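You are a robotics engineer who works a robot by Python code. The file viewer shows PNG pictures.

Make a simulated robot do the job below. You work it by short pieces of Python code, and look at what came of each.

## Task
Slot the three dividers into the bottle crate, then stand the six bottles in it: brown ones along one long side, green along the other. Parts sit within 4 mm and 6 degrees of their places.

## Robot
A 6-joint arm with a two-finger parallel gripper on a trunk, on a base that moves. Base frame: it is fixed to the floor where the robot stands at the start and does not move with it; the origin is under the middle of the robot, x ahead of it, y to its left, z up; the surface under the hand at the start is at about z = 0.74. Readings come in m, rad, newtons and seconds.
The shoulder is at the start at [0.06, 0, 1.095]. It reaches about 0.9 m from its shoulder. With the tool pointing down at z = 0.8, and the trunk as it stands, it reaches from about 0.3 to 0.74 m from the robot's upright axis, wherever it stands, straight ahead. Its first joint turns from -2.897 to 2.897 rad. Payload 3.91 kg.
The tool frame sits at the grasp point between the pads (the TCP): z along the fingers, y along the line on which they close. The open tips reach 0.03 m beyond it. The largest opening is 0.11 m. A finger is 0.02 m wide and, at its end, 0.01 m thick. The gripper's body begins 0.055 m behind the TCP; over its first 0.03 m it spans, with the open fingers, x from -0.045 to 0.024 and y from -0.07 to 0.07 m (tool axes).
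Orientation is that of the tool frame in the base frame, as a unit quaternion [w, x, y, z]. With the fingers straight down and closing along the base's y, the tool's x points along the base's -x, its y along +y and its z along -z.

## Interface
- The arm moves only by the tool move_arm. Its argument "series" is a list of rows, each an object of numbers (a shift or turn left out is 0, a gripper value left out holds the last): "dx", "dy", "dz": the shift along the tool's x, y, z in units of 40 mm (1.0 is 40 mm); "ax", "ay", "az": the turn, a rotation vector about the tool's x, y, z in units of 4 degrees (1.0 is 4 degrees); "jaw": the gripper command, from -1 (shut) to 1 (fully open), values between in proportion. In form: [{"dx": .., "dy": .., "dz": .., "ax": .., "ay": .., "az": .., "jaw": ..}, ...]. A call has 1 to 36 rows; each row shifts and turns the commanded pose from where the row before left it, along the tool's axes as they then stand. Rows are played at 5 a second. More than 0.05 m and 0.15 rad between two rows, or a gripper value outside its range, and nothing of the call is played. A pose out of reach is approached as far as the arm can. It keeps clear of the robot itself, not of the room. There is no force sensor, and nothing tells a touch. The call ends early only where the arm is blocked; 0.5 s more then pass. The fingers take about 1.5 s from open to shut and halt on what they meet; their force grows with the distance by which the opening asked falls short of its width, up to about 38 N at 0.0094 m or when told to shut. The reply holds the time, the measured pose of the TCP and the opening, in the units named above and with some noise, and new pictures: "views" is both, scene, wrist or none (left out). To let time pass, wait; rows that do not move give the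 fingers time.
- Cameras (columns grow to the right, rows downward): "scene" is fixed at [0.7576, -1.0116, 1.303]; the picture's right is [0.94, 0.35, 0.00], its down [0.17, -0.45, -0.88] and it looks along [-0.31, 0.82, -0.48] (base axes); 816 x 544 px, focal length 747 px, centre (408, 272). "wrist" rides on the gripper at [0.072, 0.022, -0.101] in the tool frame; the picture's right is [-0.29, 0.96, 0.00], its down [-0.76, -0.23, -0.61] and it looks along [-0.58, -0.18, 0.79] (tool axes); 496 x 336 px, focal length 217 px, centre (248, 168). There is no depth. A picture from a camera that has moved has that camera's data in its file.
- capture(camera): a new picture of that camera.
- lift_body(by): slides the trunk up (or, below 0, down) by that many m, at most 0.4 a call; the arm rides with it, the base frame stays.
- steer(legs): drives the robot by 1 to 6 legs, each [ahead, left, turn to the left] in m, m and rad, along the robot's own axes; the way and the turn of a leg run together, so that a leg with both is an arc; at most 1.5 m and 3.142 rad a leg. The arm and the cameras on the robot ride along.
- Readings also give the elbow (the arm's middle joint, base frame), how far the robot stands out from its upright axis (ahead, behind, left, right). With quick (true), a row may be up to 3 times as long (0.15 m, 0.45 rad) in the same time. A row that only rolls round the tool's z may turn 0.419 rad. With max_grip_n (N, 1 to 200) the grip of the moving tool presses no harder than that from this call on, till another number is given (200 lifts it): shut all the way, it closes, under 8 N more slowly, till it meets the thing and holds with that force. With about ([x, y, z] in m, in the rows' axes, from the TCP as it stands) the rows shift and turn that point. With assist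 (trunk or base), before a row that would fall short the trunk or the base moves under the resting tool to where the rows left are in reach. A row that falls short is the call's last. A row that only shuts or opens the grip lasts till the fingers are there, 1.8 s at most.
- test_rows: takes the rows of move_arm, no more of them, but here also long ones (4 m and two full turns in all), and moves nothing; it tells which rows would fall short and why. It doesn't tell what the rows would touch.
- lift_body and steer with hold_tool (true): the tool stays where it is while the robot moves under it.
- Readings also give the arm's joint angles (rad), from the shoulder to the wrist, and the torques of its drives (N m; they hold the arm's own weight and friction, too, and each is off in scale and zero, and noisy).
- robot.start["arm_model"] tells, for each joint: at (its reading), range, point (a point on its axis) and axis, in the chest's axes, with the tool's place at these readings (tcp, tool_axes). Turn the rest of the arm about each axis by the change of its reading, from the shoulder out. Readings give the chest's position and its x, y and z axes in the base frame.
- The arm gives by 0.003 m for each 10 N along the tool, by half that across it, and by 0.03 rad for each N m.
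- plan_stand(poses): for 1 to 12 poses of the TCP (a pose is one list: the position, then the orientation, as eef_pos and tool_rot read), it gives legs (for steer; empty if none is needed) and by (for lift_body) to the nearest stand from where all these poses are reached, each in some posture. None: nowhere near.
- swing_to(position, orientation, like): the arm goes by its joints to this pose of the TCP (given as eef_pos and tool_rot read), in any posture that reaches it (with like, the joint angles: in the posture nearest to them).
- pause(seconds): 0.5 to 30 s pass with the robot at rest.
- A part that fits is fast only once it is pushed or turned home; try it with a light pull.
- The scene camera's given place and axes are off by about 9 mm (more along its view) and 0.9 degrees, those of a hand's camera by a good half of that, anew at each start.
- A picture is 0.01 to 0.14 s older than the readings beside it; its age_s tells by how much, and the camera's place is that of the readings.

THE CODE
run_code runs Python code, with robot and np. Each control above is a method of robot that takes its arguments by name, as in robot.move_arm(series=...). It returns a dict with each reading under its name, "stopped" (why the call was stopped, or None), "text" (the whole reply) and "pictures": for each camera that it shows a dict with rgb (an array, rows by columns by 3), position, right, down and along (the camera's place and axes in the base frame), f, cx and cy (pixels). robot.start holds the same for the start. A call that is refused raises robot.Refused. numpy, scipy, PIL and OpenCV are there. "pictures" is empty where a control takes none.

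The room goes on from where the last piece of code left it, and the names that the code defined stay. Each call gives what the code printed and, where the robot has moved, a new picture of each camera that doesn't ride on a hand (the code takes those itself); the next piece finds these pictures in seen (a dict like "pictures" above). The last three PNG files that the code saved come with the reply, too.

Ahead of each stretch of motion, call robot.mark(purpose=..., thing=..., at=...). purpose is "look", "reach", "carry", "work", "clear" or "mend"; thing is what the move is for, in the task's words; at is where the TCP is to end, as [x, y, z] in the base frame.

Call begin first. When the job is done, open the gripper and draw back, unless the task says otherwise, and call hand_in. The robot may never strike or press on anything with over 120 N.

Request:
begin()

```text
The code runs in /workdir/runs/start0.
time: 0.0
eef_pos: [0.1886, -0.3852, 1.0728]
tool_rot: [0.0, 0.0, 1.0, 0.0]
opening: 0.1098
joint angles: [1.248, 0.393, 0.0, 1.595, 0.0, 1.152, -1.248]
joint torques: [-0.78, -11.32, -0.17, -5.26, 0.05, -0.11, 0.08]
elbow: [0.0957, -0.1053, 1.4416]
trunk travel left (down, up): [-0.535, 0.055]
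robot x, y, heading: [-0.0008, 0.0014, 0.003]
stands out: [0.296, 0.296, 0.296, 0.456]
chest position: [-0.0002, 0.0014, 1.0957]
chest axes: [[1.0, 0.0, 0.0], [0.0, 1.0, 0.0004], [0.0, -0.0004, 1.0]]
at 0 s; pictures: scene
```

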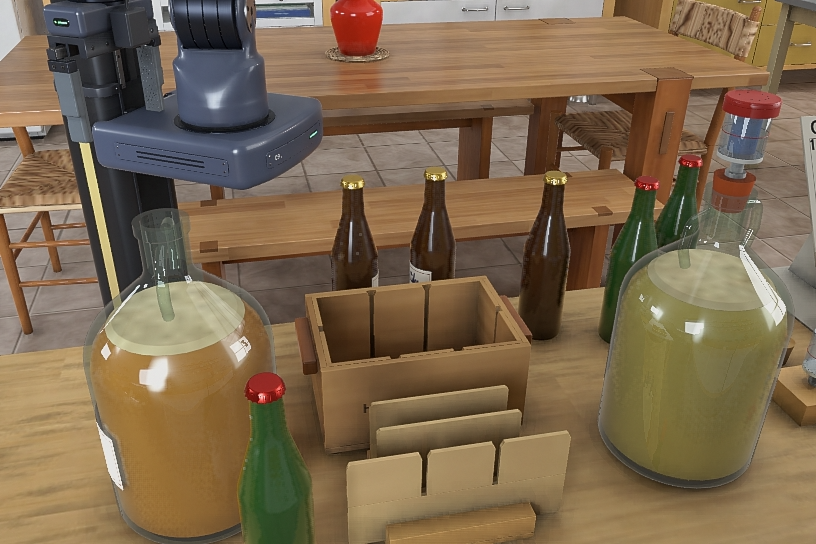

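```python
from PIL import Image
import cv2, json
s=robot.start
for k,v in s.items():
    if k not in('pictures','text'): print(k,v)
for k,p in s['pictures'].items():
    print(k,{a:b for a,b in p.items() if a!='rgb'})
r=robot.capture(camera='wrist')
print(r['text'])
w=r['pictures']['wrist']
print({a:b for a,b in w.items() if a!='rgb'})
Image.fromarray(w['rgb']).resize((992,672),Image.LANCZOS).save('w0.png')
sc=s['pictures']['scene']
Image.fromarray(sc['rgb']).resize((1632,1088),Image.LANCZOS).save('s0.png')
```

```text
stopped None
time 0.0
eef_pos [0.1886, -0.3852, 1.0728]
tool_rot [0.0, 0.0, 1.0, 0.0]
opening 0.1098
joint angles [1.248, 0.393, 0.0, 1.595, 0.0, 1.152, -1.248]
joint torques [-0.78, -11.32, -0.17, -5.26, 0.05, -0.11, 0.08]
elbow [0.0957, -0.1053, 1.4416]
trunk travel left (down, up) [-0.535, 0.055]
robot x, y, heading [-0.0008, 0.0014, 0.003]
stands out [0.296, 0.296, 0.296, 0.456]
chest position [-0.0002, 0.0014, 1.0957]
chest axes [[1.0, 0.0, 0.0], [0.0, 1.0, 0.0004], [0.0, -0.0004, 1.0]]
arm_model {'at': [1.24739, 0.39357, 0.0, 1.5961, -0.00017, 1.15192, -1.24739], 'range': [[-2.86234, 2.86234], [-1.46608, 2.05949], [0.0, 0.0], [0.03491, 2.6529], [-2.86234, 2.86234], [-2.00713, 2.00713], [-3.00197, 3.00197]], 'point': [[0.06, 0.0003, -0.1655], [0.06, 0.0004, 0.0002], [0.0733, -0.0393, 0.101], [0.0956, -0.1055, 0.3479], [0.1229, -0.1871, 0.2768], [0.1892, -0.3851, 0.1839], [0.1892, -0.3851, 0.1139]], 'axis': [[0.0, -0.0004, -1.0], [0.9482, 0.3177, -0.0001], [0.0, 0.0, 0.0], [0.9482, 0.3177, -0.0001], [0.2903, -0.8664, -0.4063], [0.9482, 0.3178, -0.0002], [-0.0001, -0.0004, -1.0]], 'slides': [False, False, False, False, False, False, False], 'tcp': [0.1892, -0.3852, -0.0211], 'tool_axes': [[-1.0, 0.0, 0.0001], [0.0, 1.0, -0.0004], [-0.0001, -0.0004, -1.0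]]}
scene {'position': array([ 0.7576, -1.0116,  1.303 ]), 'right': array([0.936, 0.352, 0.   ]), 'down': array([ 0.168 , -0.4468, -0.8787]), 'along': array([-0.3093,  0.8225, -0.4773]), 'f': 747.3, 'cx': 408.0, 'cy': 272.0, 'age_s': 0.044}
wrist {'position': array([ 0.1191, -0.3653,  1.1742]), 'right': array([ 2.904e-01,  9.569e-01, -4.000e-04]), 'down': array([ 0.7592, -0.2302,  0.6088]), 'along': array([ 0.5825, -0.1771, -0.7933]), 'f': 216.6, 'cx': 248.0, 'cy': 168.0, 'age_s': 0.05}
taken
{'position': array([ 0.1191, -0.3653,  1.1742]), 'right': array([ 2.904e-01,  9.569e-01, -4.000e-04]), 'down': array([ 0.7592, -0.2302,  0.6088]), 'along': array([ 0.5825, -0.1771, -0.7933]), 'f': 216.6, 'cx': 248.0, 'cy': 168.0, 'age_s': 0.05}
at 0 s; pictures: w0.png, s0.png
```

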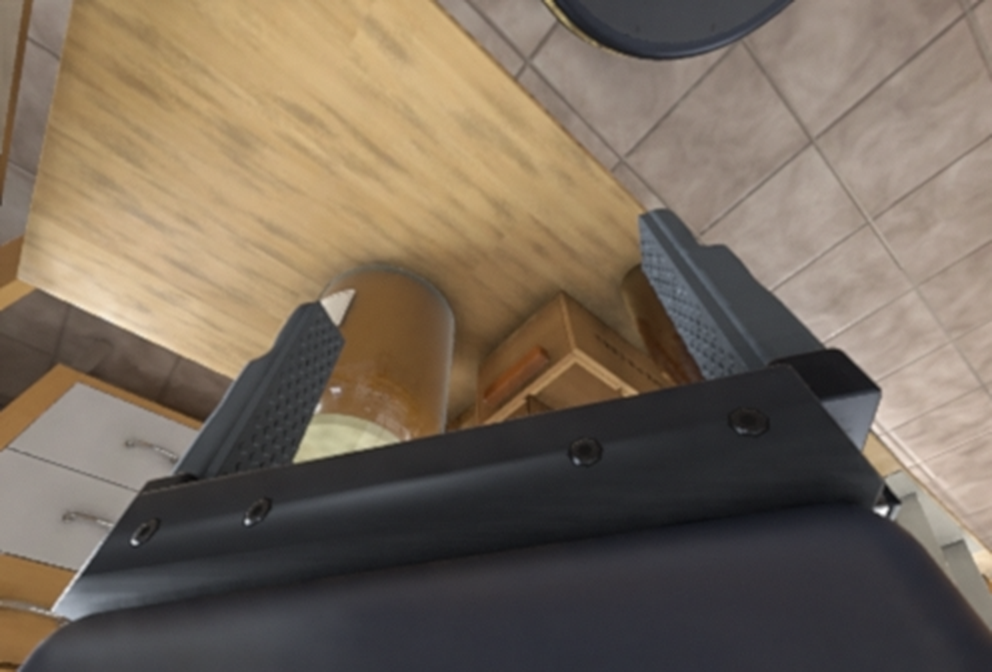

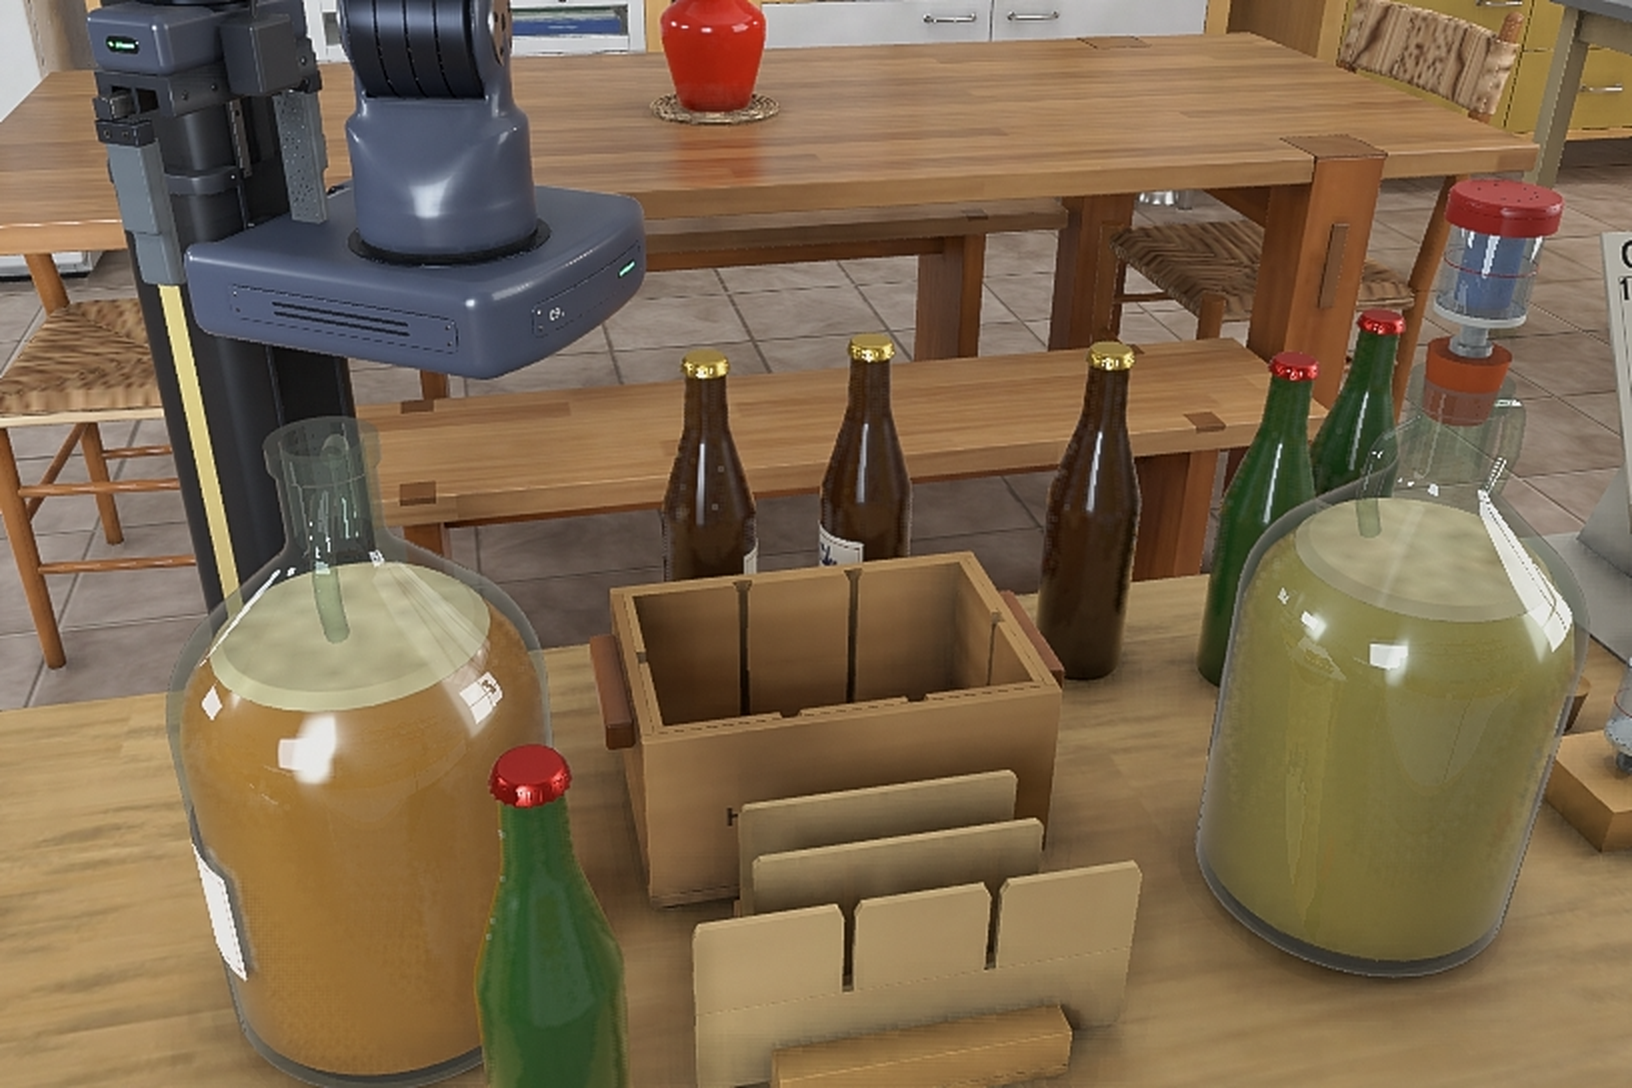

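```python
from scipy.spatial.transform import Rotation as Rot
def ray(c,u,v):
    d=np.array(c['along'])+np.array(c['right'])*(u-c['cx'])/c['f']+np.array(c['down'])*(v-c['cy'])/c['f']
    return d/np.linalg.norm(d)
def atz(c,u,v,z):
    d=ray(c,u,v);p=np.array(c['position']);return p+d*(z-p[2])/d[2]
def proj(c,P):
    d=np.array(P,float)-np.array(c['position'])
    z=d@np.array(c['along'])
    return np.stack([c['cx']+c['f']*(d@np.array(c['right']))/z,c['cy']+c['f']*(d@np.array(c['down']))/z],-1)
def crop(img,x0,y0,x1,y1,k,name,grid=10,pts=None):
    a=np.ascontiguousarray(img[y0:y1,x0:x1])
    a=cv2.resize(a,None,fx=k,fy=k,interpolation=cv2.INTER_CUBIC)
    if grid:
        for x in range((x0//grid+1)*grid,x1,grid):
            X=int((x-x0+0.5)*k); cv2.line(a,(X,0),(X,8),(255,255,0),1)
            if x%(2*grid)==0: cv2.putText(a,str(x),(X-12,22),0,0.4,(255,255,0),1)
        for y in range((y0//grid+1)*grid,y1,grid):
            Y=int((y-y0+0.5)*k); cv2.line(a,(0,Y),(8,Y),(255,255,0),1)
            if y%(2*grid)==0: cv2.putText(a,str(y),(10,Y+4),0,0.4,(255,255,0),1)
    if pts is not None:
        for p in pts:
            cv2.circle(a,(int(round((p[0]-x0+0.5)*k)),int(round((p[1]-y0+0.5)*k))),2,(0,255,255),-1)
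    Image.fromarray(a).save(name)
imgs=[sc['rgb'].astype(float)]
for i in range(7):
    imgs.append(robot.capture(camera='scene')['pictures']['scene']['rgb'].astype(float))
S0=np.mean(imgs,0).round().astype(np.uint8)
crop(S0,285,260,545,460,6,'a.png')
crop(S0,335,370,585,544,6,'b.png')
print(np.std(imgs,0).mean())
```

```text
0.6904336037516503
at 0 s; pictures: a.png, b.png
```

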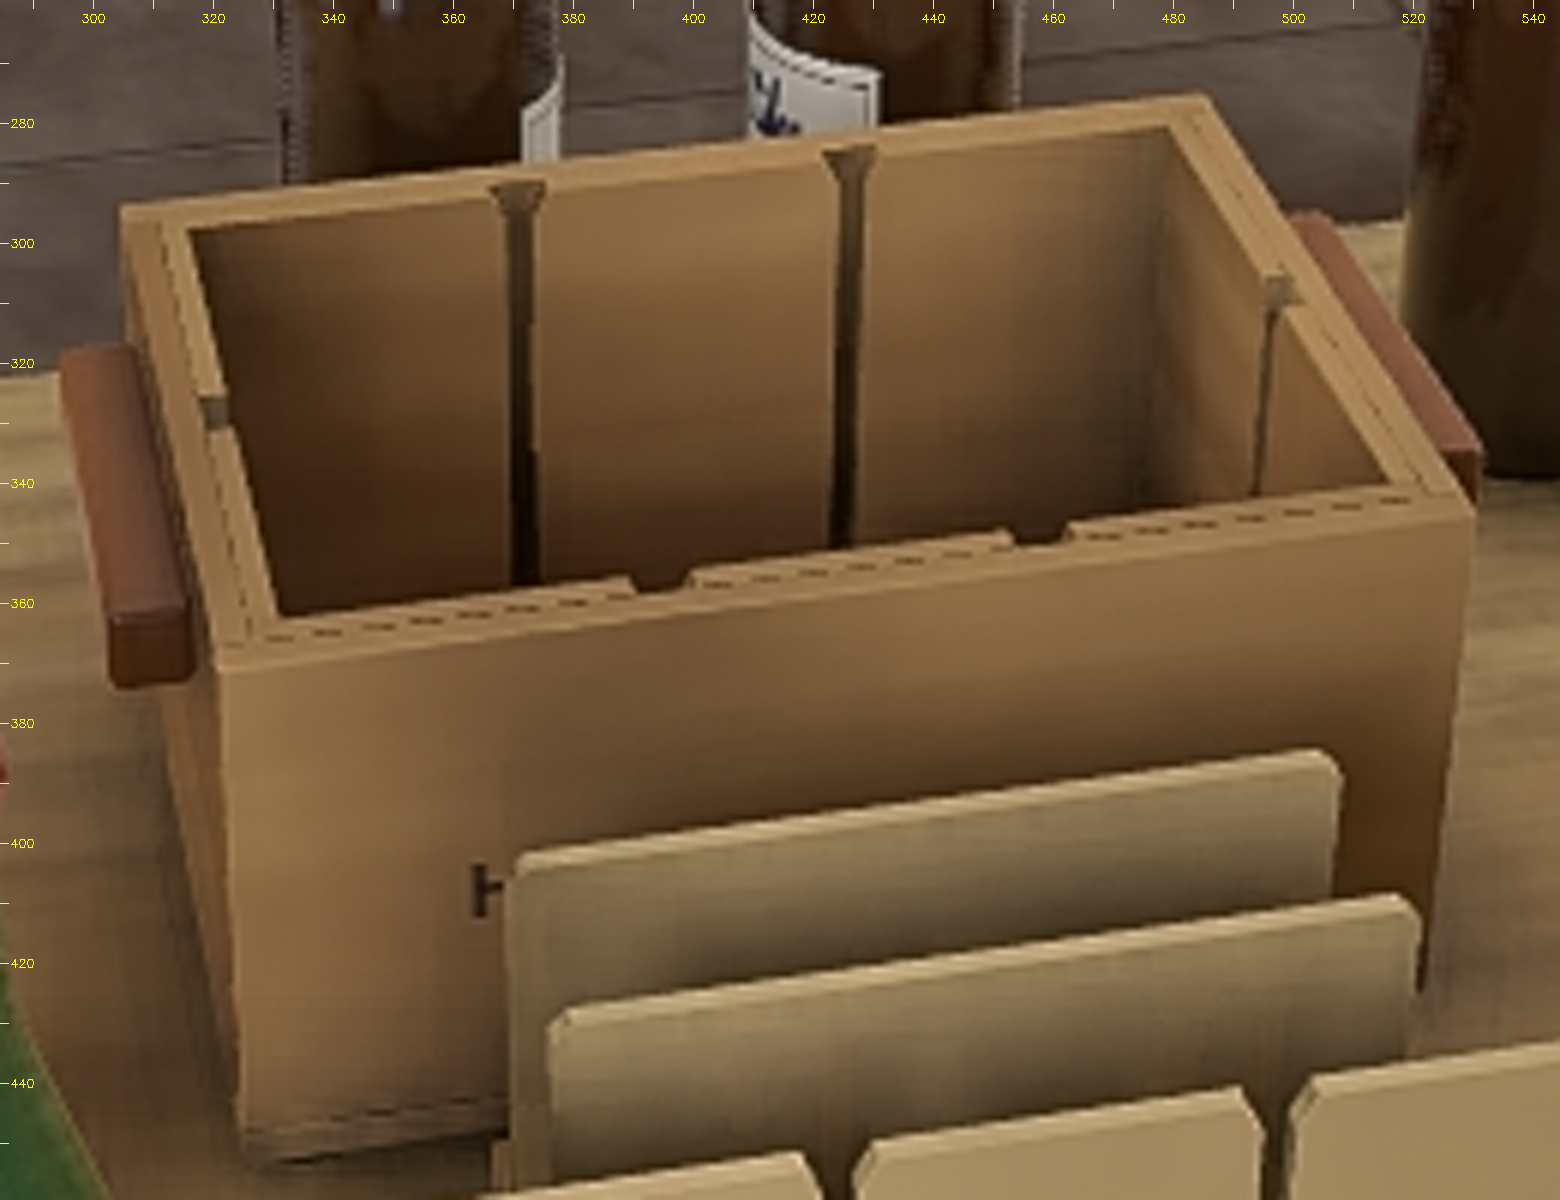

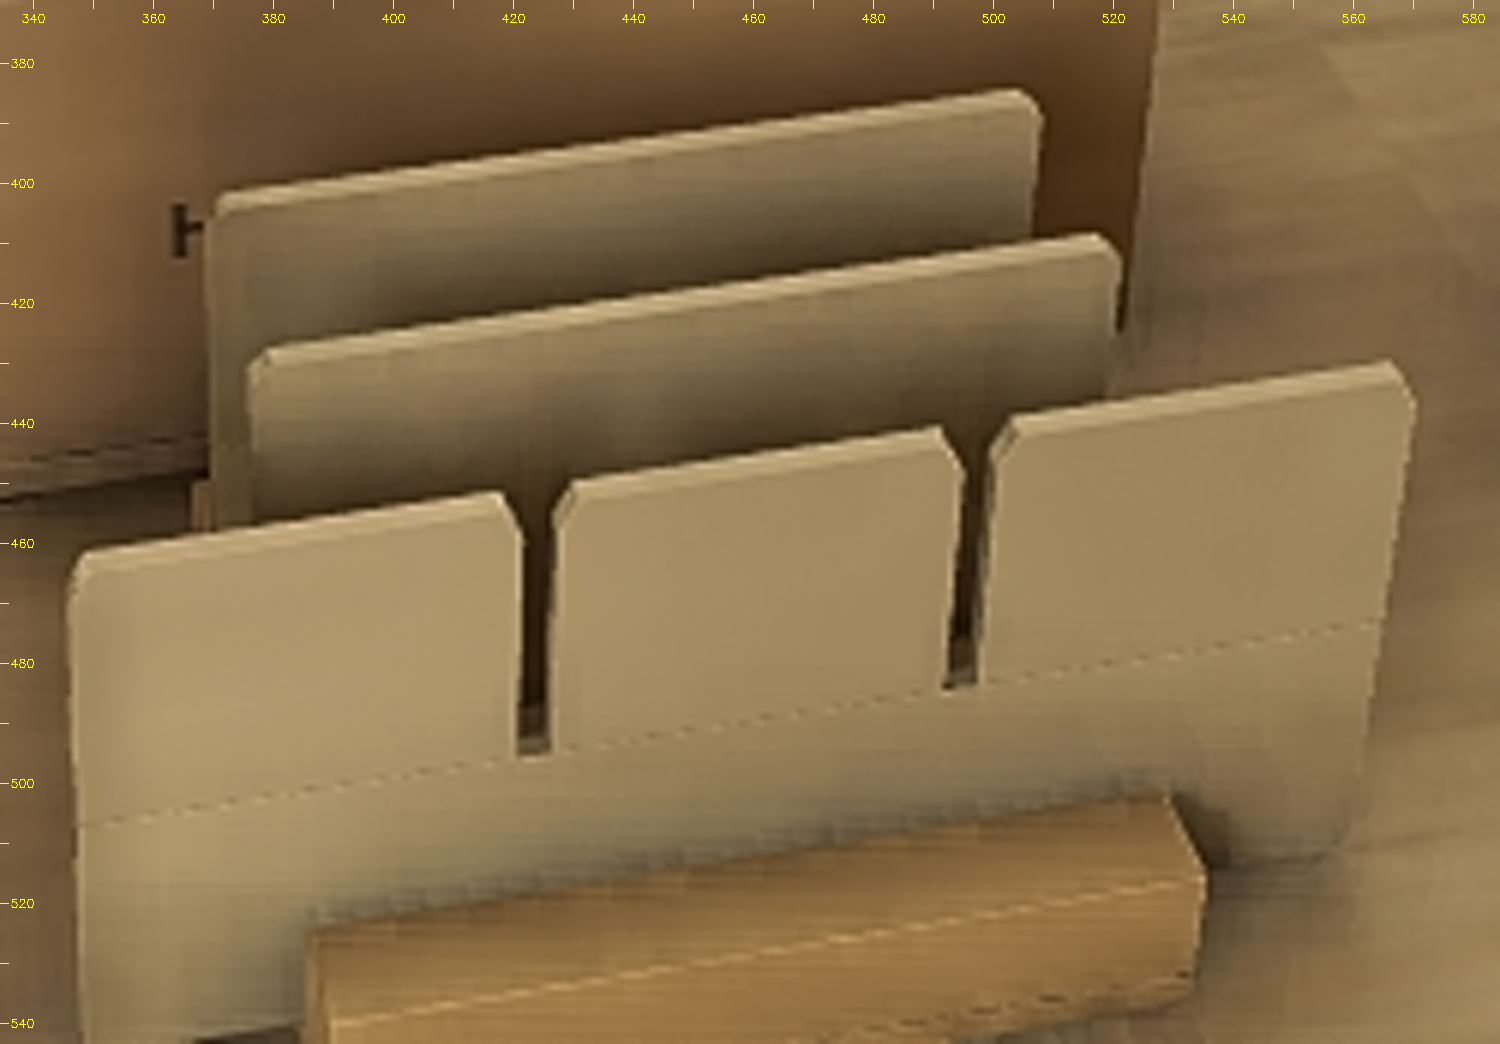

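```python
np.set_printoptions(precision=4,suppress=True,linewidth=150)
b=atz(sc,325.3,454,0.74);print(b)
for z in (0.84,0.85,0.86,0.87): print(z,atz(sc,320.5,371,z))
for z in (0.855,):
  C=[atz(sc,u,v,z) for u,v in [(320.5,371),(530,345),(485.5,275),(304.3,293.3)]]
  print(np.array(C),[np.linalg.norm(C[i]-C[(i+1)%4]) for i in range(4)],[np.degrees(np.arctan2(*(C[(i+1)%4]-C[i])[[1,0]])) for i in range(4)])
print('long div',atz(sc,558,512,0.745))
for z in(0.83,0.84,0.85):
  print(z,[atz(sc,u,v,z) for u,v in [(346,464),(571,432)]])
  print(z,[atz(sc,u,v,z) for u,v in [(376,430),(521,410)]])
  print(z,[atz(sc,u,v,z) for u,v in [(369,404),(508,386)]])
print('brown3 base front',atz(sc,540,339,0.74))
for z in (0.95,0.96,0.97,0.98):
  print(z,[atz(sc,u,v,z)[:2] for u,v in [(352.5,178),(435.5,170),(555.5,174),(647,180),(690.5,158),(265,383)]])
print('demi L', atz(sc,170,543,.74), 'demi R',atz(sc,690,487,.74))
print('table edge',atz(sc,0,355,.74),atz(sc,600,288,.74))
print('wrist: crate bottom',atz(w,281,146,.74),'top',atz(w,288,174,.855))
```

```text
[ 0.4547 -0.4621  0.74  ]
0.84 [ 0.4483 -0.4485  0.84  ]
0.85 [ 0.455  -0.4606  0.85  ]
0.86 [ 0.4616 -0.4728  0.86  ]
0.87 [ 0.4683 -0.485   0.87  ]
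[[ 0.4583 -0.4667  0.855 ]
 [ 0.6462 -0.3463  0.855 ]
 [ 0.5605 -0.2129  0.855 ]
 [ 0.3702 -0.333   0.855 ]] [np.float64(0.22315374551842615), np.float64(0.15850351824429243), np.float64(0.22501304465209088), np.float64(0.16013912790077536)] [np.float64(32.66811265934606), np.float64(122.71733852094995), np.float64(-147.7452389012973), np.float64(-56.62000699523616)]
long div [ 0.708  -0.4608  0.745 ]
0.83 [array([ 0.5263, -0.5551,  0.83  ]), array([ 0.7084, -0.4404,  0.83  ])]
0.83 [array([ 0.5337, -0.503 ,  0.83  ]), array([ 0.6565, -0.425 ,  0.83  ])]
0.83 [array([ 0.512 , -0.4693,  0.83  ]), array([ 0.635 , -0.3915,  0.83  ])]
0.84 [array([ 0.5312, -0.5648,  0.84  ]), array([ 0.7095, -0.4525,  0.84  ])]
0.84 [array([ 0.5384, -0.5138,  0.84  ]), array([ 0.6586, -0.4374,  0.84  ])]
0.84 [array([ 0.5172, -0.4807,  0.84  ]), array([ 0.6376, -0.4046,  0.84  ])]
0.85 [array([ 0.5361, -0.5744,  0.85  ]), array([ 0.7105, -0.4645,  0.85  ])]
0.85 [array([ 0.5432, -0.5245,  0.85  ]), array([ 0.6607, -0.4498,  0.85  ])]
0.85 [array([ 0.5223, -0.4922,  0.85  ]), array([ 0.6402, -0.4177,  0.85  ])]
brown3 base front [ 0.6271 -0.1565  0.74  ]
0.95 [array([ 0.3727, -0.1911]), array([ 0.4635, -0.1261]), array([ 0.6147, -0.0848]), array([ 0.7283, -0.0648]), array([0.777 , 0.0412]), array([ 0.4884, -0.6116])]
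0.96 [array([ 0.3836, -0.2143]), array([ 0.4718, -0.1512]), array([ 0.6187, -0.1111]), array([ 0.7291, -0.0916]), array([0.7765, 0.0114]), array([ 0.4961, -0.6229])]
0.97 [array([ 0.3945, -0.2375]), array([ 0.4801, -0.1763]), array([ 0.6228, -0.1373]), array([ 0.73  , -0.1184]), array([ 0.7759, -0.0185]), array([ 0.5037, -0.6342])]
0.98 [array([ 0.4054, -0.2608]), array([ 0.4884, -0.2014]), array([ 0.6268, -0.1636]), array([ 0.7308, -0.1452]), array([ 0.7754, -0.0483]), array([ 0.5113, -0.6456])]
demi L [ 0.3711 -0.6237  0.74  ] demi R [ 0.8287 -0.374   0.74  ]
table edge [-0.0275 -0.4429  0.74  ] [0.6836 0.0136 0.74  ]
wrist: crate bottom [ 0.3982 -0.3693  0.74  ] top [ 0.3892 -0.3681  0.855 ]
at 0 s; pictures: none, as the robot has not moved
```

```python
imgs=[robot.capture(camera='wrist')['pictures']['wrist'] for i in range(6)]
print([i['position'] for i in imgs])
W0=np.mean([i['rgb'].astype(float) for i in imgs],0).round().astype(np.uint8)
crop(W0,200,0,400,220,6,'a.png')
crop(W0,80,120,280,270,6,'b.png')
th=np.radians(32.6); T=np.array([np.cos(th),np.sin(th),0]); N=np.array([np.sin(th),-np.cos(th),0])
for u,v in [(218,0),(320,101),(440,213),(496,266)]:
    p=atz(w,u,v,.74);print(p,p@T,p@N)
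def quat(R):
    q=Rot.from_matrix(R).as_quat();return [q[3],q[0],q[1],q[2]]
def Rdown(xang):
    x=np.array([np.cos(xang),np.sin(xang),0]);z=np.array([0,0,-1.]);return np.stack([x,np.cross(z,x),z],1)
q=quat(Rdown(th+np.pi))
for name,P in [('div',[[0.63,-0.52,0.83],[0.63,-0.52,1.0],[0.52,-0.36,0.84]]),
  ('all',[[0.63,-0.52,0.83],[0.63,-0.52,1.0],[0.52,-0.36,0.84],[0.51,-0.645,0.95],[0.51,-0.645,1.1],[0.78,-0.04,0.95],[0.78,-0.04,1.1],[0.4,-0.26,0.95]])]:
    print(name,robot.plan_stand(poses=[list(p)+q for p in P]))
```

```text
[array([ 0.1191, -0.3653,  1.1742]), array([ 0.1191, -0.3653,  1.1742]), array([ 0.1191, -0.3653,  1.1742]), array([ 0.1191, -0.3653,  1.1742]), array([ 0.1191, -0.3653,  1.1742]), array([ 0.1191, -0.3653,  1.1742])]
[ 0.1031 -0.4103  0.74  ] -0.13417295820242398 0.4011976199403581
[ 0.3156 -0.2715  0.74  ] 0.11958674481540309 0.39869831423106905
[0.7684 0.0403 0.74  ] 0.6690557453359605 0.37998913116997485
[1.1734 0.3169 0.74  ] 1.1592566266500393 0.3651937237972638
div {'stopped': None, 'text': 'legs: [[0.15, -0.225, 0.0]]\nby: 0.0', 'legs': [[0.15, -0.225, 0.0]], 'by': 0.0, 'pictures': {}}
all {'stopped': None, 'text': 'legs: [[0.225, -0.075, 0.0]]\nby: 0.0', 'legs': [[0.225, -0.075, 0.0]], 'by': 0.0, 'pictures': {}}
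at 0 s; pictures: scene, a.png, b.png
```

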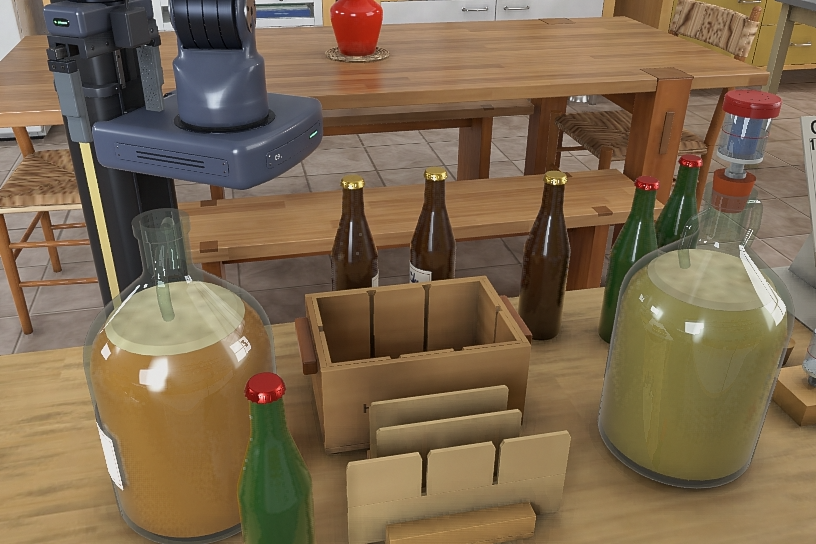

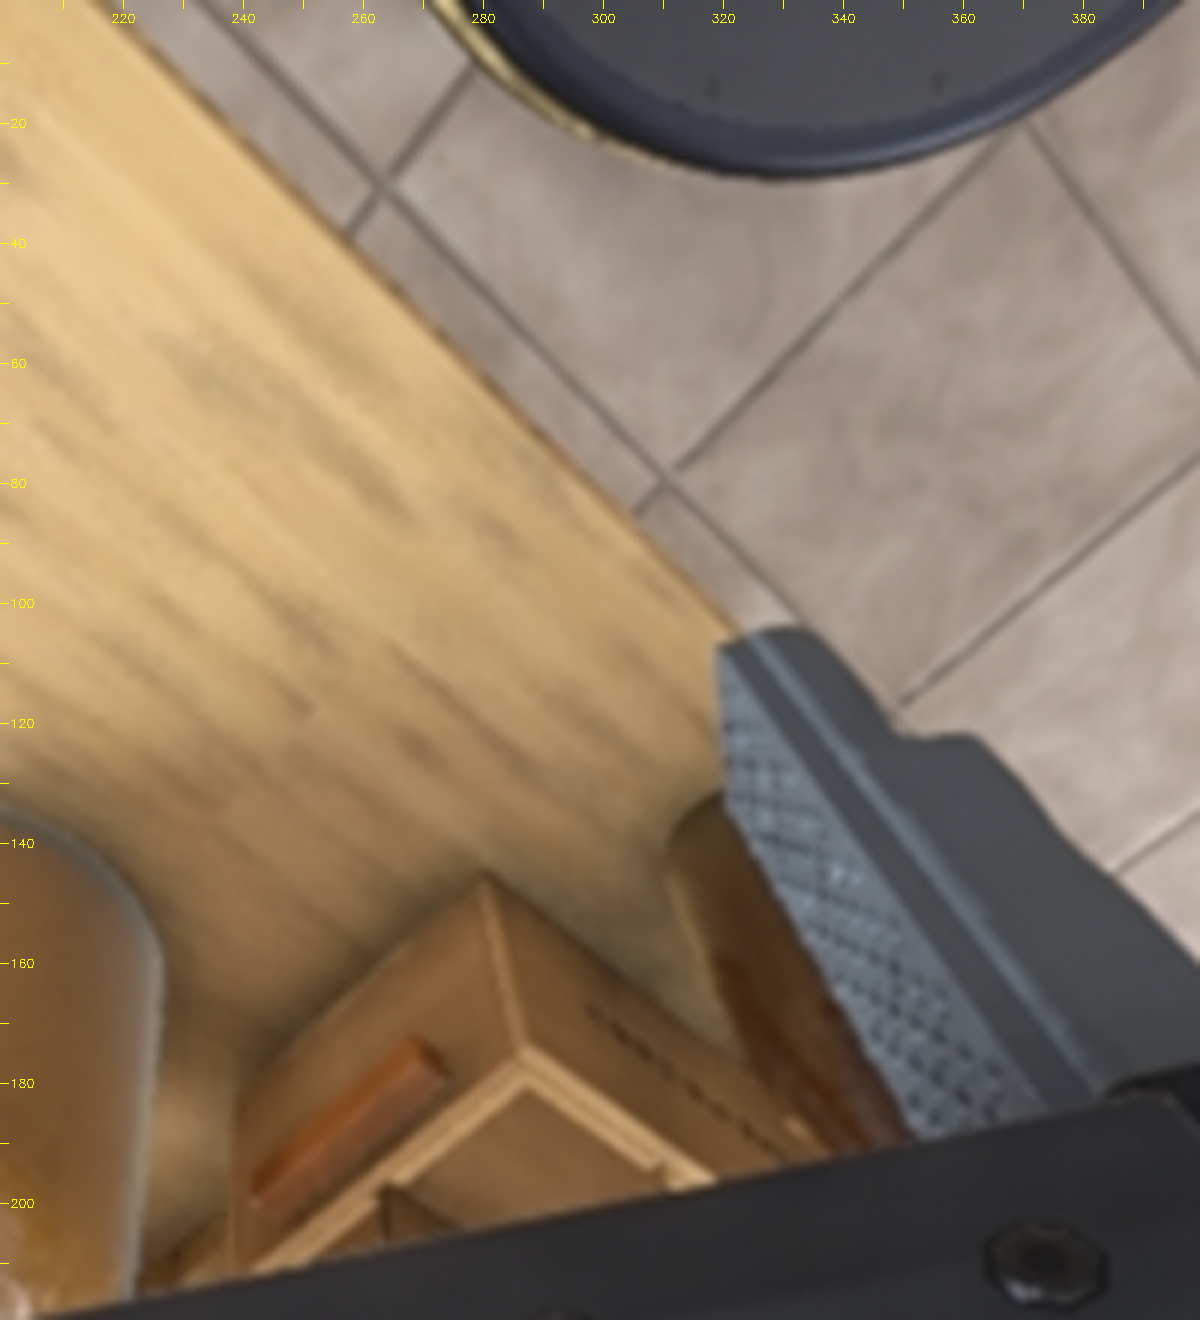

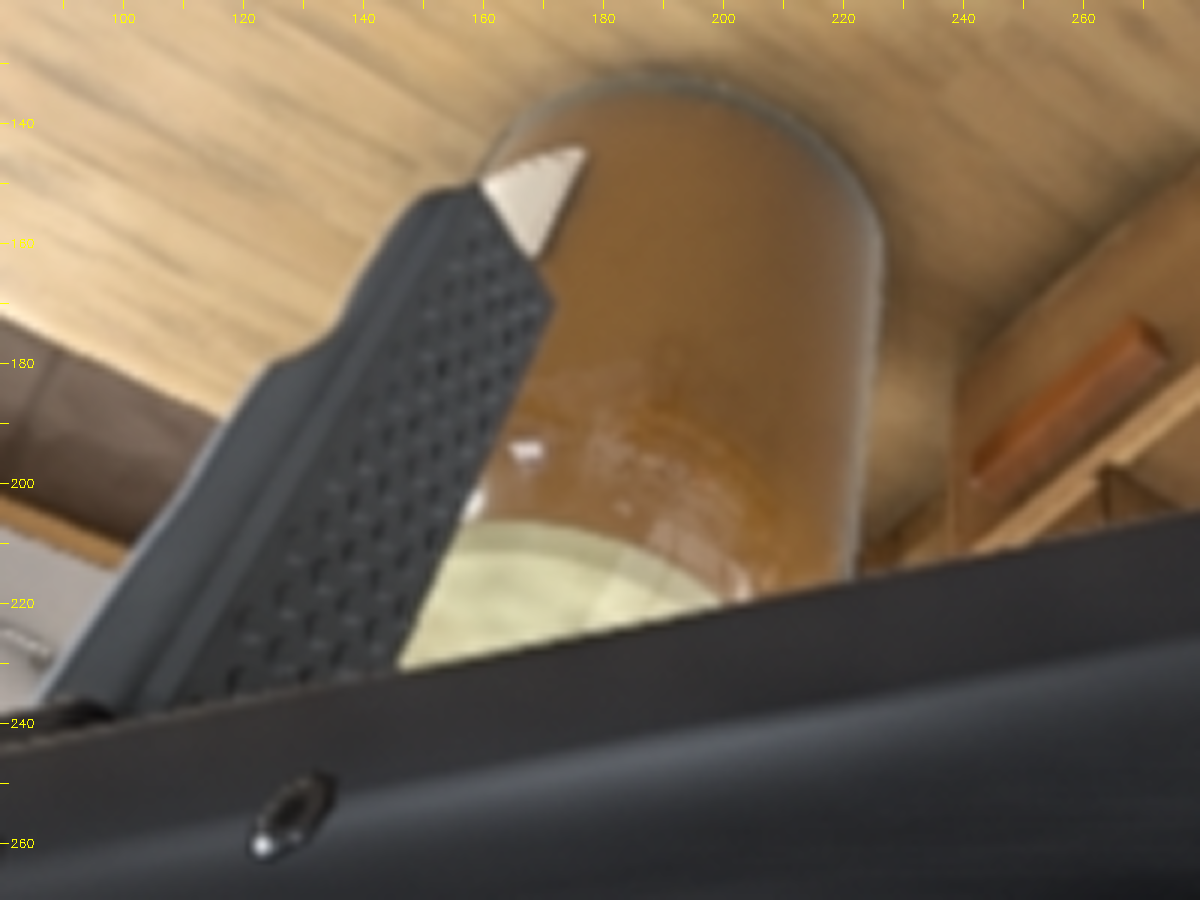

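```python
r=robot.capture(camera='wrist');print({k:v for k,v in r.items() if k!='pictures'})
r=robot.test_rows(series=[{'dx':-5,'dz':-1}]);print(r)
print([m for m in dir(robot) if not m.startswith('_')])
# base outline from wrist
for z in (0.2,0.3,0.36):
    print(z,[np.round(np.linalg.norm(atz(w,u,v,z)[:2]),3) for u,v in [(272,0),(290,20),(310,27.5),(330,29.5),(360,24),(380,13),(397,0)]])
crop(S0,20,0,220,160,6,'a.png')
crop(S0,80,60,340,200,5,'b.png')
for P in [(0.1886,-0.3852-0.055,1.0428),(0.1886,-0.3852+0.055,1.0428)]:
    print(proj(sc,P))
```

```text
{'stopped': None, 'text': 'taken', 'taken': ''}
{'stopped': None, 'text': 'every row is in reach', 'every row is in reach': '', 'pictures': {}}
['Refused', 'start']
0.2 [np.float64(0.315), np.float64(0.317), np.float64(0.308), np.float64(0.304), np.float64(0.305), np.float64(0.303), np.float64(0.303)]
0.3 [np.float64(0.322), np.float64(0.32), np.float64(0.308), np.float64(0.297), np.float64(0.286), np.float64(0.276), np.float64(0.268)]
0.36 [np.float64(0.326), np.float64(0.323), np.float64(0.309), np.float64(0.295), np.float64(0.278), np.float64(0.263), np.float64(0.251)]
[ 86.3877 153.3733]
[153.8184 123.1683]
at 0 s; pictures: scene, a.png, b.png
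```

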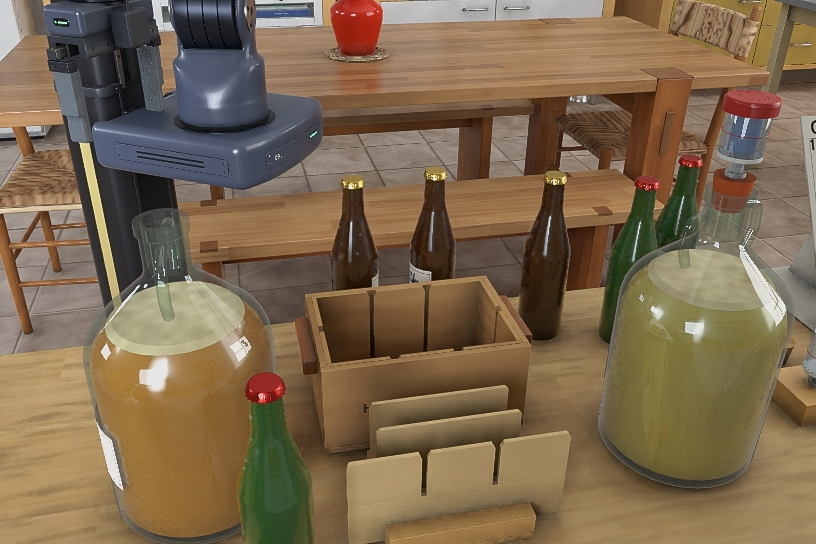

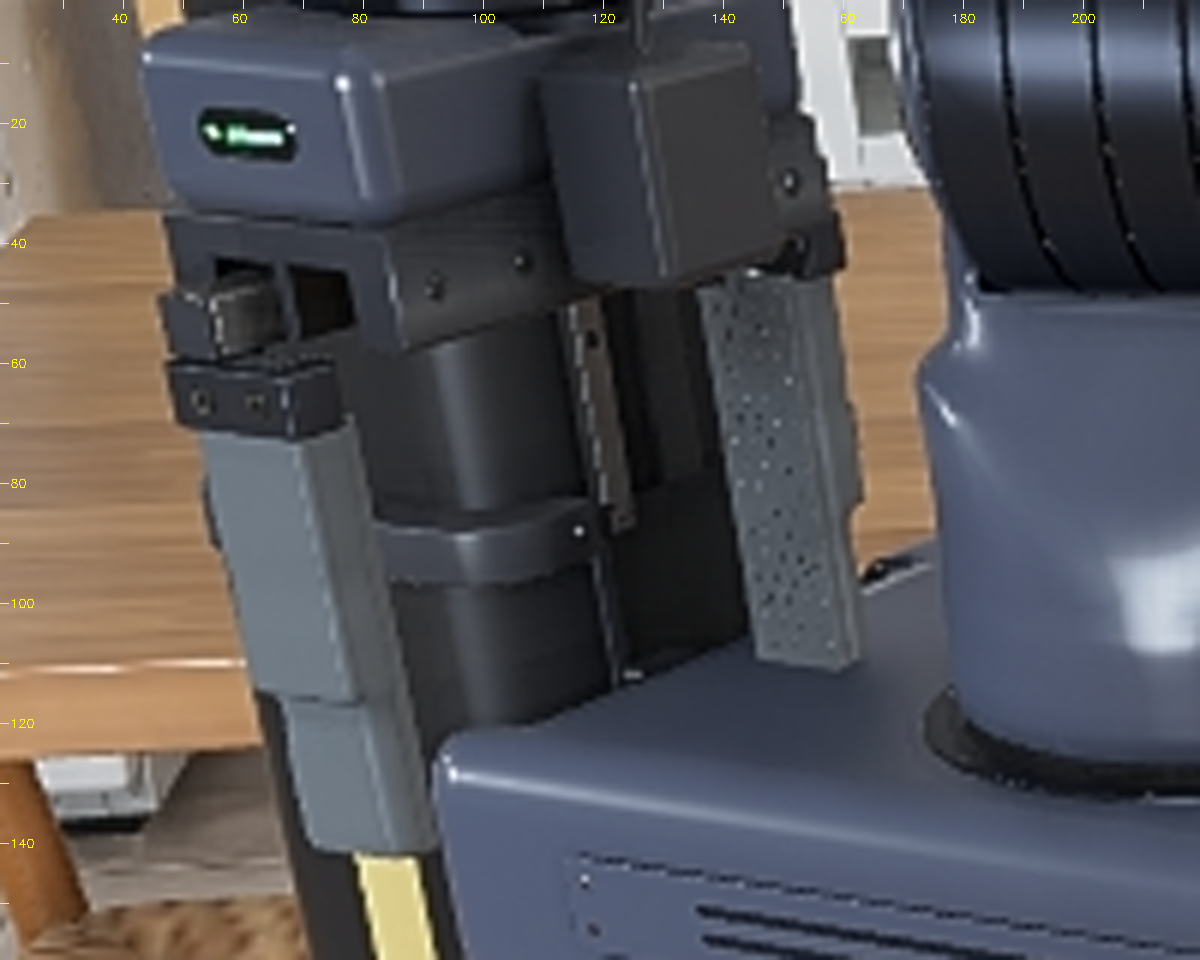

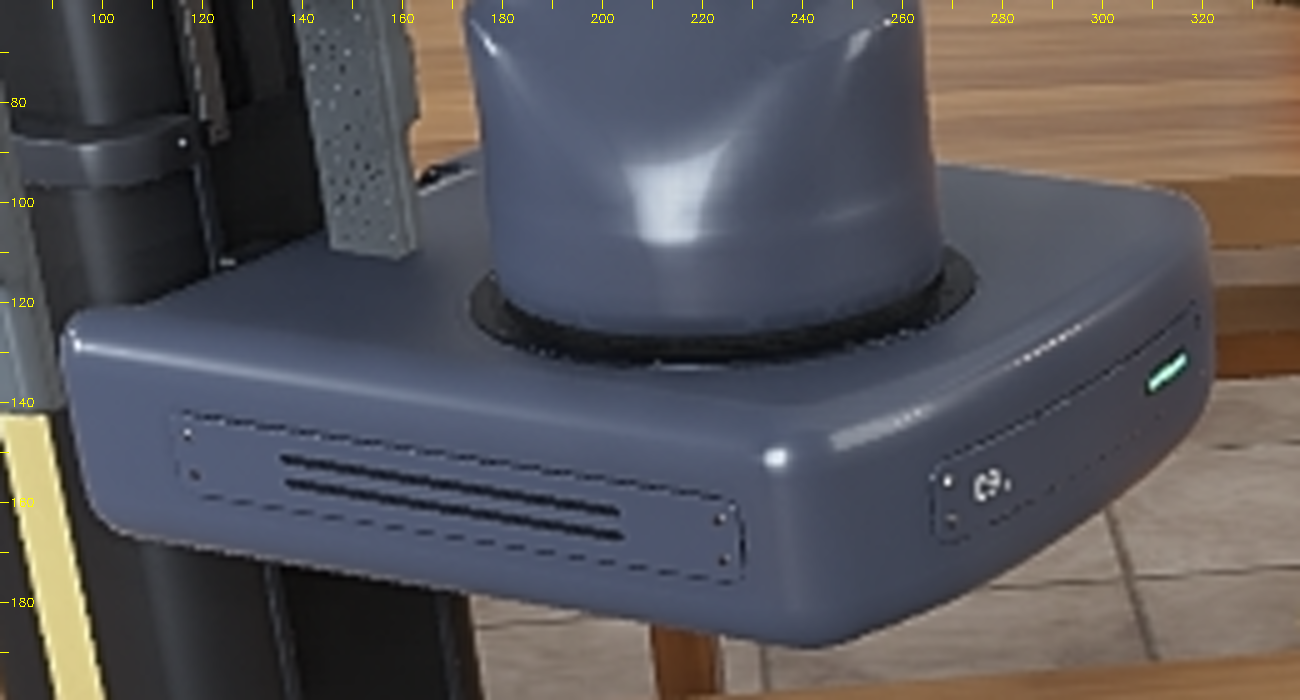

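```python
def camrot(c,rv,dp=(0,0,0)):
    R=np.stack([c['right'],c['down'],c['along']],1)@Rot.from_rotvec(rv).as_matrix()
    return dict(position=np.array(c['position'])+np.array(dp),right=R[:,0],down=R[:,1],along=R[:,2],f=c['f'],cx=c['cx'],cy=c['cy'])
sc1=camrot(sc,[-0.0165,0.001,0])
print(proj(sc1,(0.1886,-0.3852+0.055,1.0428)))
tn=lambda p:np.array([p@T,p@N,p[2]])
print('edge',tn(atz(sc1,0,355,.74)),tn(atz(sc1,600,288,.74)))
print('crate b',tn(atz(sc1,325.3,454,.74)))
print([tn(atz(sc1,u,v,.85)) for u,v in [(320.5,371),(530,345),(485.5,275),(304.3,293.3)]],tn(atz(w,287.3,174,.85)),tn(atz(w,280.5,145,.74)))
print('bench',[tn(atz(sc1,u,v,.45)) for u,v in [(190,255),(600,217)]])
print('div',tn(atz(sc1,558,512,0.745)))
print([tn(atz(sc1,u,v,.965)) for u,v in [(352.5,178),(435.5,170),(555.5,174),(647,180),(690.5,158),(265,383)]])
print('demi front', tn(atz(sc1,170,543,.74)),tn(atz(sc1,690,487,.74)))
for z in (1.0,1.03,1.06):print(tn(atz(sc1,160,218,z)))
for z in (1.08,1.11,1.14):print(tn(atz(sc1,753,97,z)))
```

```text
[152.1096 110.2521]
edge [-0.2543  0.3882  0.74  ] [0.5687 0.3913 0.74  ]
crate b [0.1322 0.6545 0.74  ]
[array([0.1334, 0.6544, 0.85  ]), array([0.3537, 0.6552, 0.85  ]), array([0.352, 0.503, 0.85 ]), array([0.1312, 0.5004, 0.85  ])] [0.1321 0.523  0.85  ] [0.1336 0.5245 0.74  ]
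bench [array([-0.0894, -0.408 ,  0.45  ]), array([ 0.9725, -0.4023,  0.45  ])]
div [0.3431 0.7864 0.745 ]
[array([0.2012, 0.4402, 0.965 ]), array([0.3034, 0.4359, 0.965 ]), array([0.441 , 0.4783, 0.965 ]), array([0.5393, 0.5182, 0.965 ]), array([0.6276, 0.4632, 0.965 ]), array([0.0821, 0.8142, 0.965 ])]
demi front [-0.0229  0.7421  0.74  ] [0.4889 0.7791 0.74  ]
[-0.0023  0.5855  1.    ]
[0.0071 0.6523 1.03  ]
[0.0166 0.7191 1.06  ]
[0.6029 0.5875 1.08  ]
[0.5343 0.678  1.11  ]
[0.4658 0.7685 1.14  ]
at 0 s; pictures: none, as the robot has not moved
```

```python
goal=0.17*T+0.078*N; a=-1.0
V=np.array([[np.sin(a)/a,-(1-np.cos(a))/a],[(1-np.cos(a))/a,np.sin(a)/a]])
leg=np.linalg.solve(V,goal[:2]);print(goal,leg)
robot.mark(purpose='reach',thing='long divider',at=[0.635,-0.53,0.83])
r=robot.steer(legs=[[float(leg[0]),float(leg[1]),a]],hold_tool=True)
print(r['text'])
last=r
```

```text
[0.1852 0.0259 0.    ] [0.1566 0.1163]
time: 8.3
eef_pos: [0.1963, -0.3837, 1.0725]
tool_rot: [0.001, -0.005, 1.0, 0.002]
opening: 0.1098
joint angles: [0.649, 0.286, 0.0, 1.738, -0.002, 1.121, -1.644]
joint torques: [-0.35, -9.77, 0.37, -4.97, 0.02, -0.16, 0.05]
elbow: [0.2149, -0.0925, 1.4516]
trunk travel left (down, up): [-0.535, 0.055]
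robot x, y, heading: [0.1853, 0.0279, -0.986]
stands out: [0.414, 0.296, 0.296, 0.296]
chest position: [0.1844, 0.0284, 1.0928]
chest axes: [[0.5531, -0.8331, -0.0001], [0.8331, 0.5531, 0.0001], [0.0, -0.0002, 1.0]]
at 8 s; pictures: scene
```

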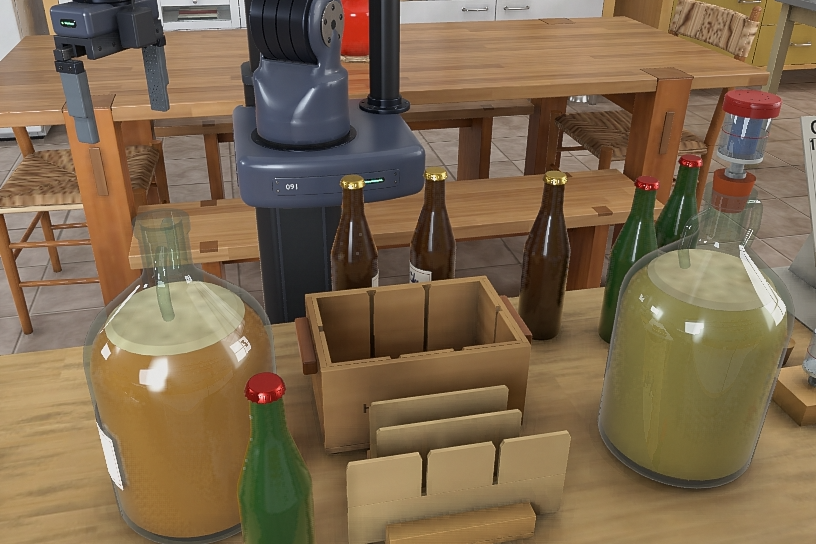

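```python
from scipy.interpolate import CubicSpline, PchipInterpolator
def Rq(q): return Rot.from_quat([q[1],q[2],q[3],q[0]]).as_matrix()
def P(t,n,z): return t*T+n*N+np.array([0,0,z])
def camR(c): return np.stack([c['right'],c['down'],c['along']],1)
views={}
def snap(name,n=4,show=True):
    ws=[robot.capture(camera='wrist')['pictures']['wrist'] for i in range(n)]
    ss=[robot.capture(camera='scene')['pictures']['scene'] for i in range(n)]
    c={k:v for k,v in ws[-1].items() if k!='rgb'}
    c['img']=np.mean([i['rgb'].astype(float) for i in ws],0).round().astype(np.uint8)
    c['simg']=np.mean([i['rgb'].astype(float) for i in ss],0).round().astype(np.uint8)
    c['eef']=np.array(last['eef_pos']);c['R']=Rq(last['tool_rot']);c['open']=last['opening'];c['cmd']=(cmd[0].copy(),cmd[1].copy());c['q']=last['joint angles']
    c['all']=np.array([i['position'] for i in ws])
    views[name]=c
    if show: Image.fromarray(c['img']).resize((1488,1008),Image.BICUBIC).save('w.png')
    print(name,'cam in tool',c['R'].T@(c['position']-c['eef']),'spread',np.ptp(c['all'],axis=0))
    return c
cmd=[np.array(last['eef_pos']),Rq(last['tool_rot'])]; jawnow=1.0
def J(o): return float(np.clip(o/0.055-1,-1,1))
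def mkrows(poses,jaws=None):
    p,R=cmd; rows=[]
    for i,(p2,R2) in enumerate(poses):
        d=R.T@(p2-p)/0.04; a=Rot.from_matrix(R.T@R2).as_rotvec()/np.radians(4)
        row=dict(dx=d[0],dy=d[1],dz=d[2],ax=a[0],ay=a[1],az=a[2])
        if jaws is not None and jaws[i] is not None: row['jaw']=jaws[i]
        rows.append({k:float(v) for k,v in row.items()}); p,R=p2,R2
    return rows
def plan(wps,v=0.2,wmax=0.6,ramp=0.6,vend=None,slowlen=0.0):
    # wps: list of (p,R); smooth path through them, eased at both ends
    pts=[cmd[0]]+[np.array(x[0],float) for x in wps]; Rs=[cmd[1]]+[x[1] for x in wps]
    rv=np.array([Rot.from_matrix(R@Rs[0].T).as_rotvec() for R in Rs])
    seg=[max(np.linalg.norm(pts[i+1]-pts[i]),np.linalg.norm(rv[i+1]-rv[i])*v/wmax,1e-5) for i in range(len(wps))]
    s=np.r_[0,np.cumsum(seg)]
    B=np.stack([T,N,[0,0,1]],1)
    f=PchipInterpolator(s,np.c_[np.array(pts)@B,rv])
    ss=np.linspace(0,s[-1],600); X=f(ss)
    dl=np.maximum(np.linalg.norm(np.diff(X[:,:3],axis=0),axis=1),np.linalg.norm(np.diff(X[:,3:],axis=0),axis=1)*v/wmax)+1e-9
    L=np.r_[0,np.cumsum(dl)]; Lm=(L[1:]+L[:-1])/2; acc=v/ramp
    vv=np.minimum(v,np.minimum(np.sqrt(2*acc*Lm),np.sqrt(2*acc*(L[-1]-Lm))))
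    if vend: vv=np.minimum(vv,np.sqrt(vend**2+2*acc*np.maximum(L[-1]-slowlen-Lm,0)))
    tt=np.r_[0,np.cumsum(dl/vv)]; n=max(1,int(np.ceil(tt[-1]/0.2)))
    Y=f(np.interp(np.linspace(0,tt[-1],n+1)[1:],tt,ss))
    return [(B@y[:3],Rot.from_rotvec(y[3:]).as_matrix()@Rs[0]) for y in Y]
def yaw(R): return np.degrees(np.arctan2(R[1,0],R[0,0]))%360
def report(r):
    e=np.array(r['eef_pos']);R=Rq(r['tool_rot'])
    print('t',r['time'],'stopped',r['stopped'],'tn',tn(e),'err mm',np.round(1000*(tn(e)-tn(cmd[0])),1),'roterr deg',np.round(np.degrees(tn(Rot.from_matrix(R@cmd[1].T).as_rotvec())),2),'open',r['opening'],'\n q',r['joint angles'],'tau',r['joint torques'],'chest',r['chest position'])
def run(poses,jaws=None,**kw):
    global last,jawnow
    rows=mkrows(poses,jaws)
    assert len(rows)<=36,len(rows)
    r=robot.move_arm(series=rows,**kw); last=r
    cmd[0],cmd[1]=poses[-1][0].copy(),poses[-1][1].copy()
    for x in rows: jawnow=x.get('jaw',jawnow)
    report(r); return r
def go(wps,jaw=None,jspan=(0,1),test=False,kw={},**pk):
    poses=plan(wps,**pk); n=len(poses)
    jaws=None
    if jaw is not None:
        jaws=[float(jawnow+(jaw-jawnow)*np.clip(((i+1)/n-jspan[0])/(jspan[1]-jspan[0]),0,1)) for i in range(n)]
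    t_=robot.test_rows(series=mkrows(poses,jaws))
    if test or 'every row' not in t_['text']:
        print(n,t_['text']); return None
    return run(poses,jaws,**kw)
RD=lambda deg:Rdown(np.radians(deg))
c=snap('v0',show=False)
print(c['position'],camR(c))
go([(P(0.19,0.53,1.04),RD(203))],jaw=J(0.07))
c=snap('v1')
```

```text
v0 cam in tool [ 0.0721  0.0221 -0.1008] spread [0. 0. 0.]
[ 0.1238 -0.3627  1.1732] [[ 0.2785  0.7624  0.5842]
 [ 0.9604 -0.2235 -0.1661]
 [ 0.0039  0.6073 -0.7944]]
t 10.7 stopped None tn [0.1891 0.5302 1.0388] err mm [-0.9  0.2 -1.2] roterr deg [ 0.12 -0.32  0.07] open 0.07 
 q [-0.028, 0.415, 0.0, 1.686, -0.005, 1.044, -1.358] tau [-1.1, -11.7, -0.4, -4.37, 0.1, -0.13, 0.05] chest [0.1859, 0.0275, 1.0941]
v1 cam in tool [ 0.0715  0.0211 -0.1003] spread [0. 0. 0.]
at 11 s; pictures: scene, w.png
```

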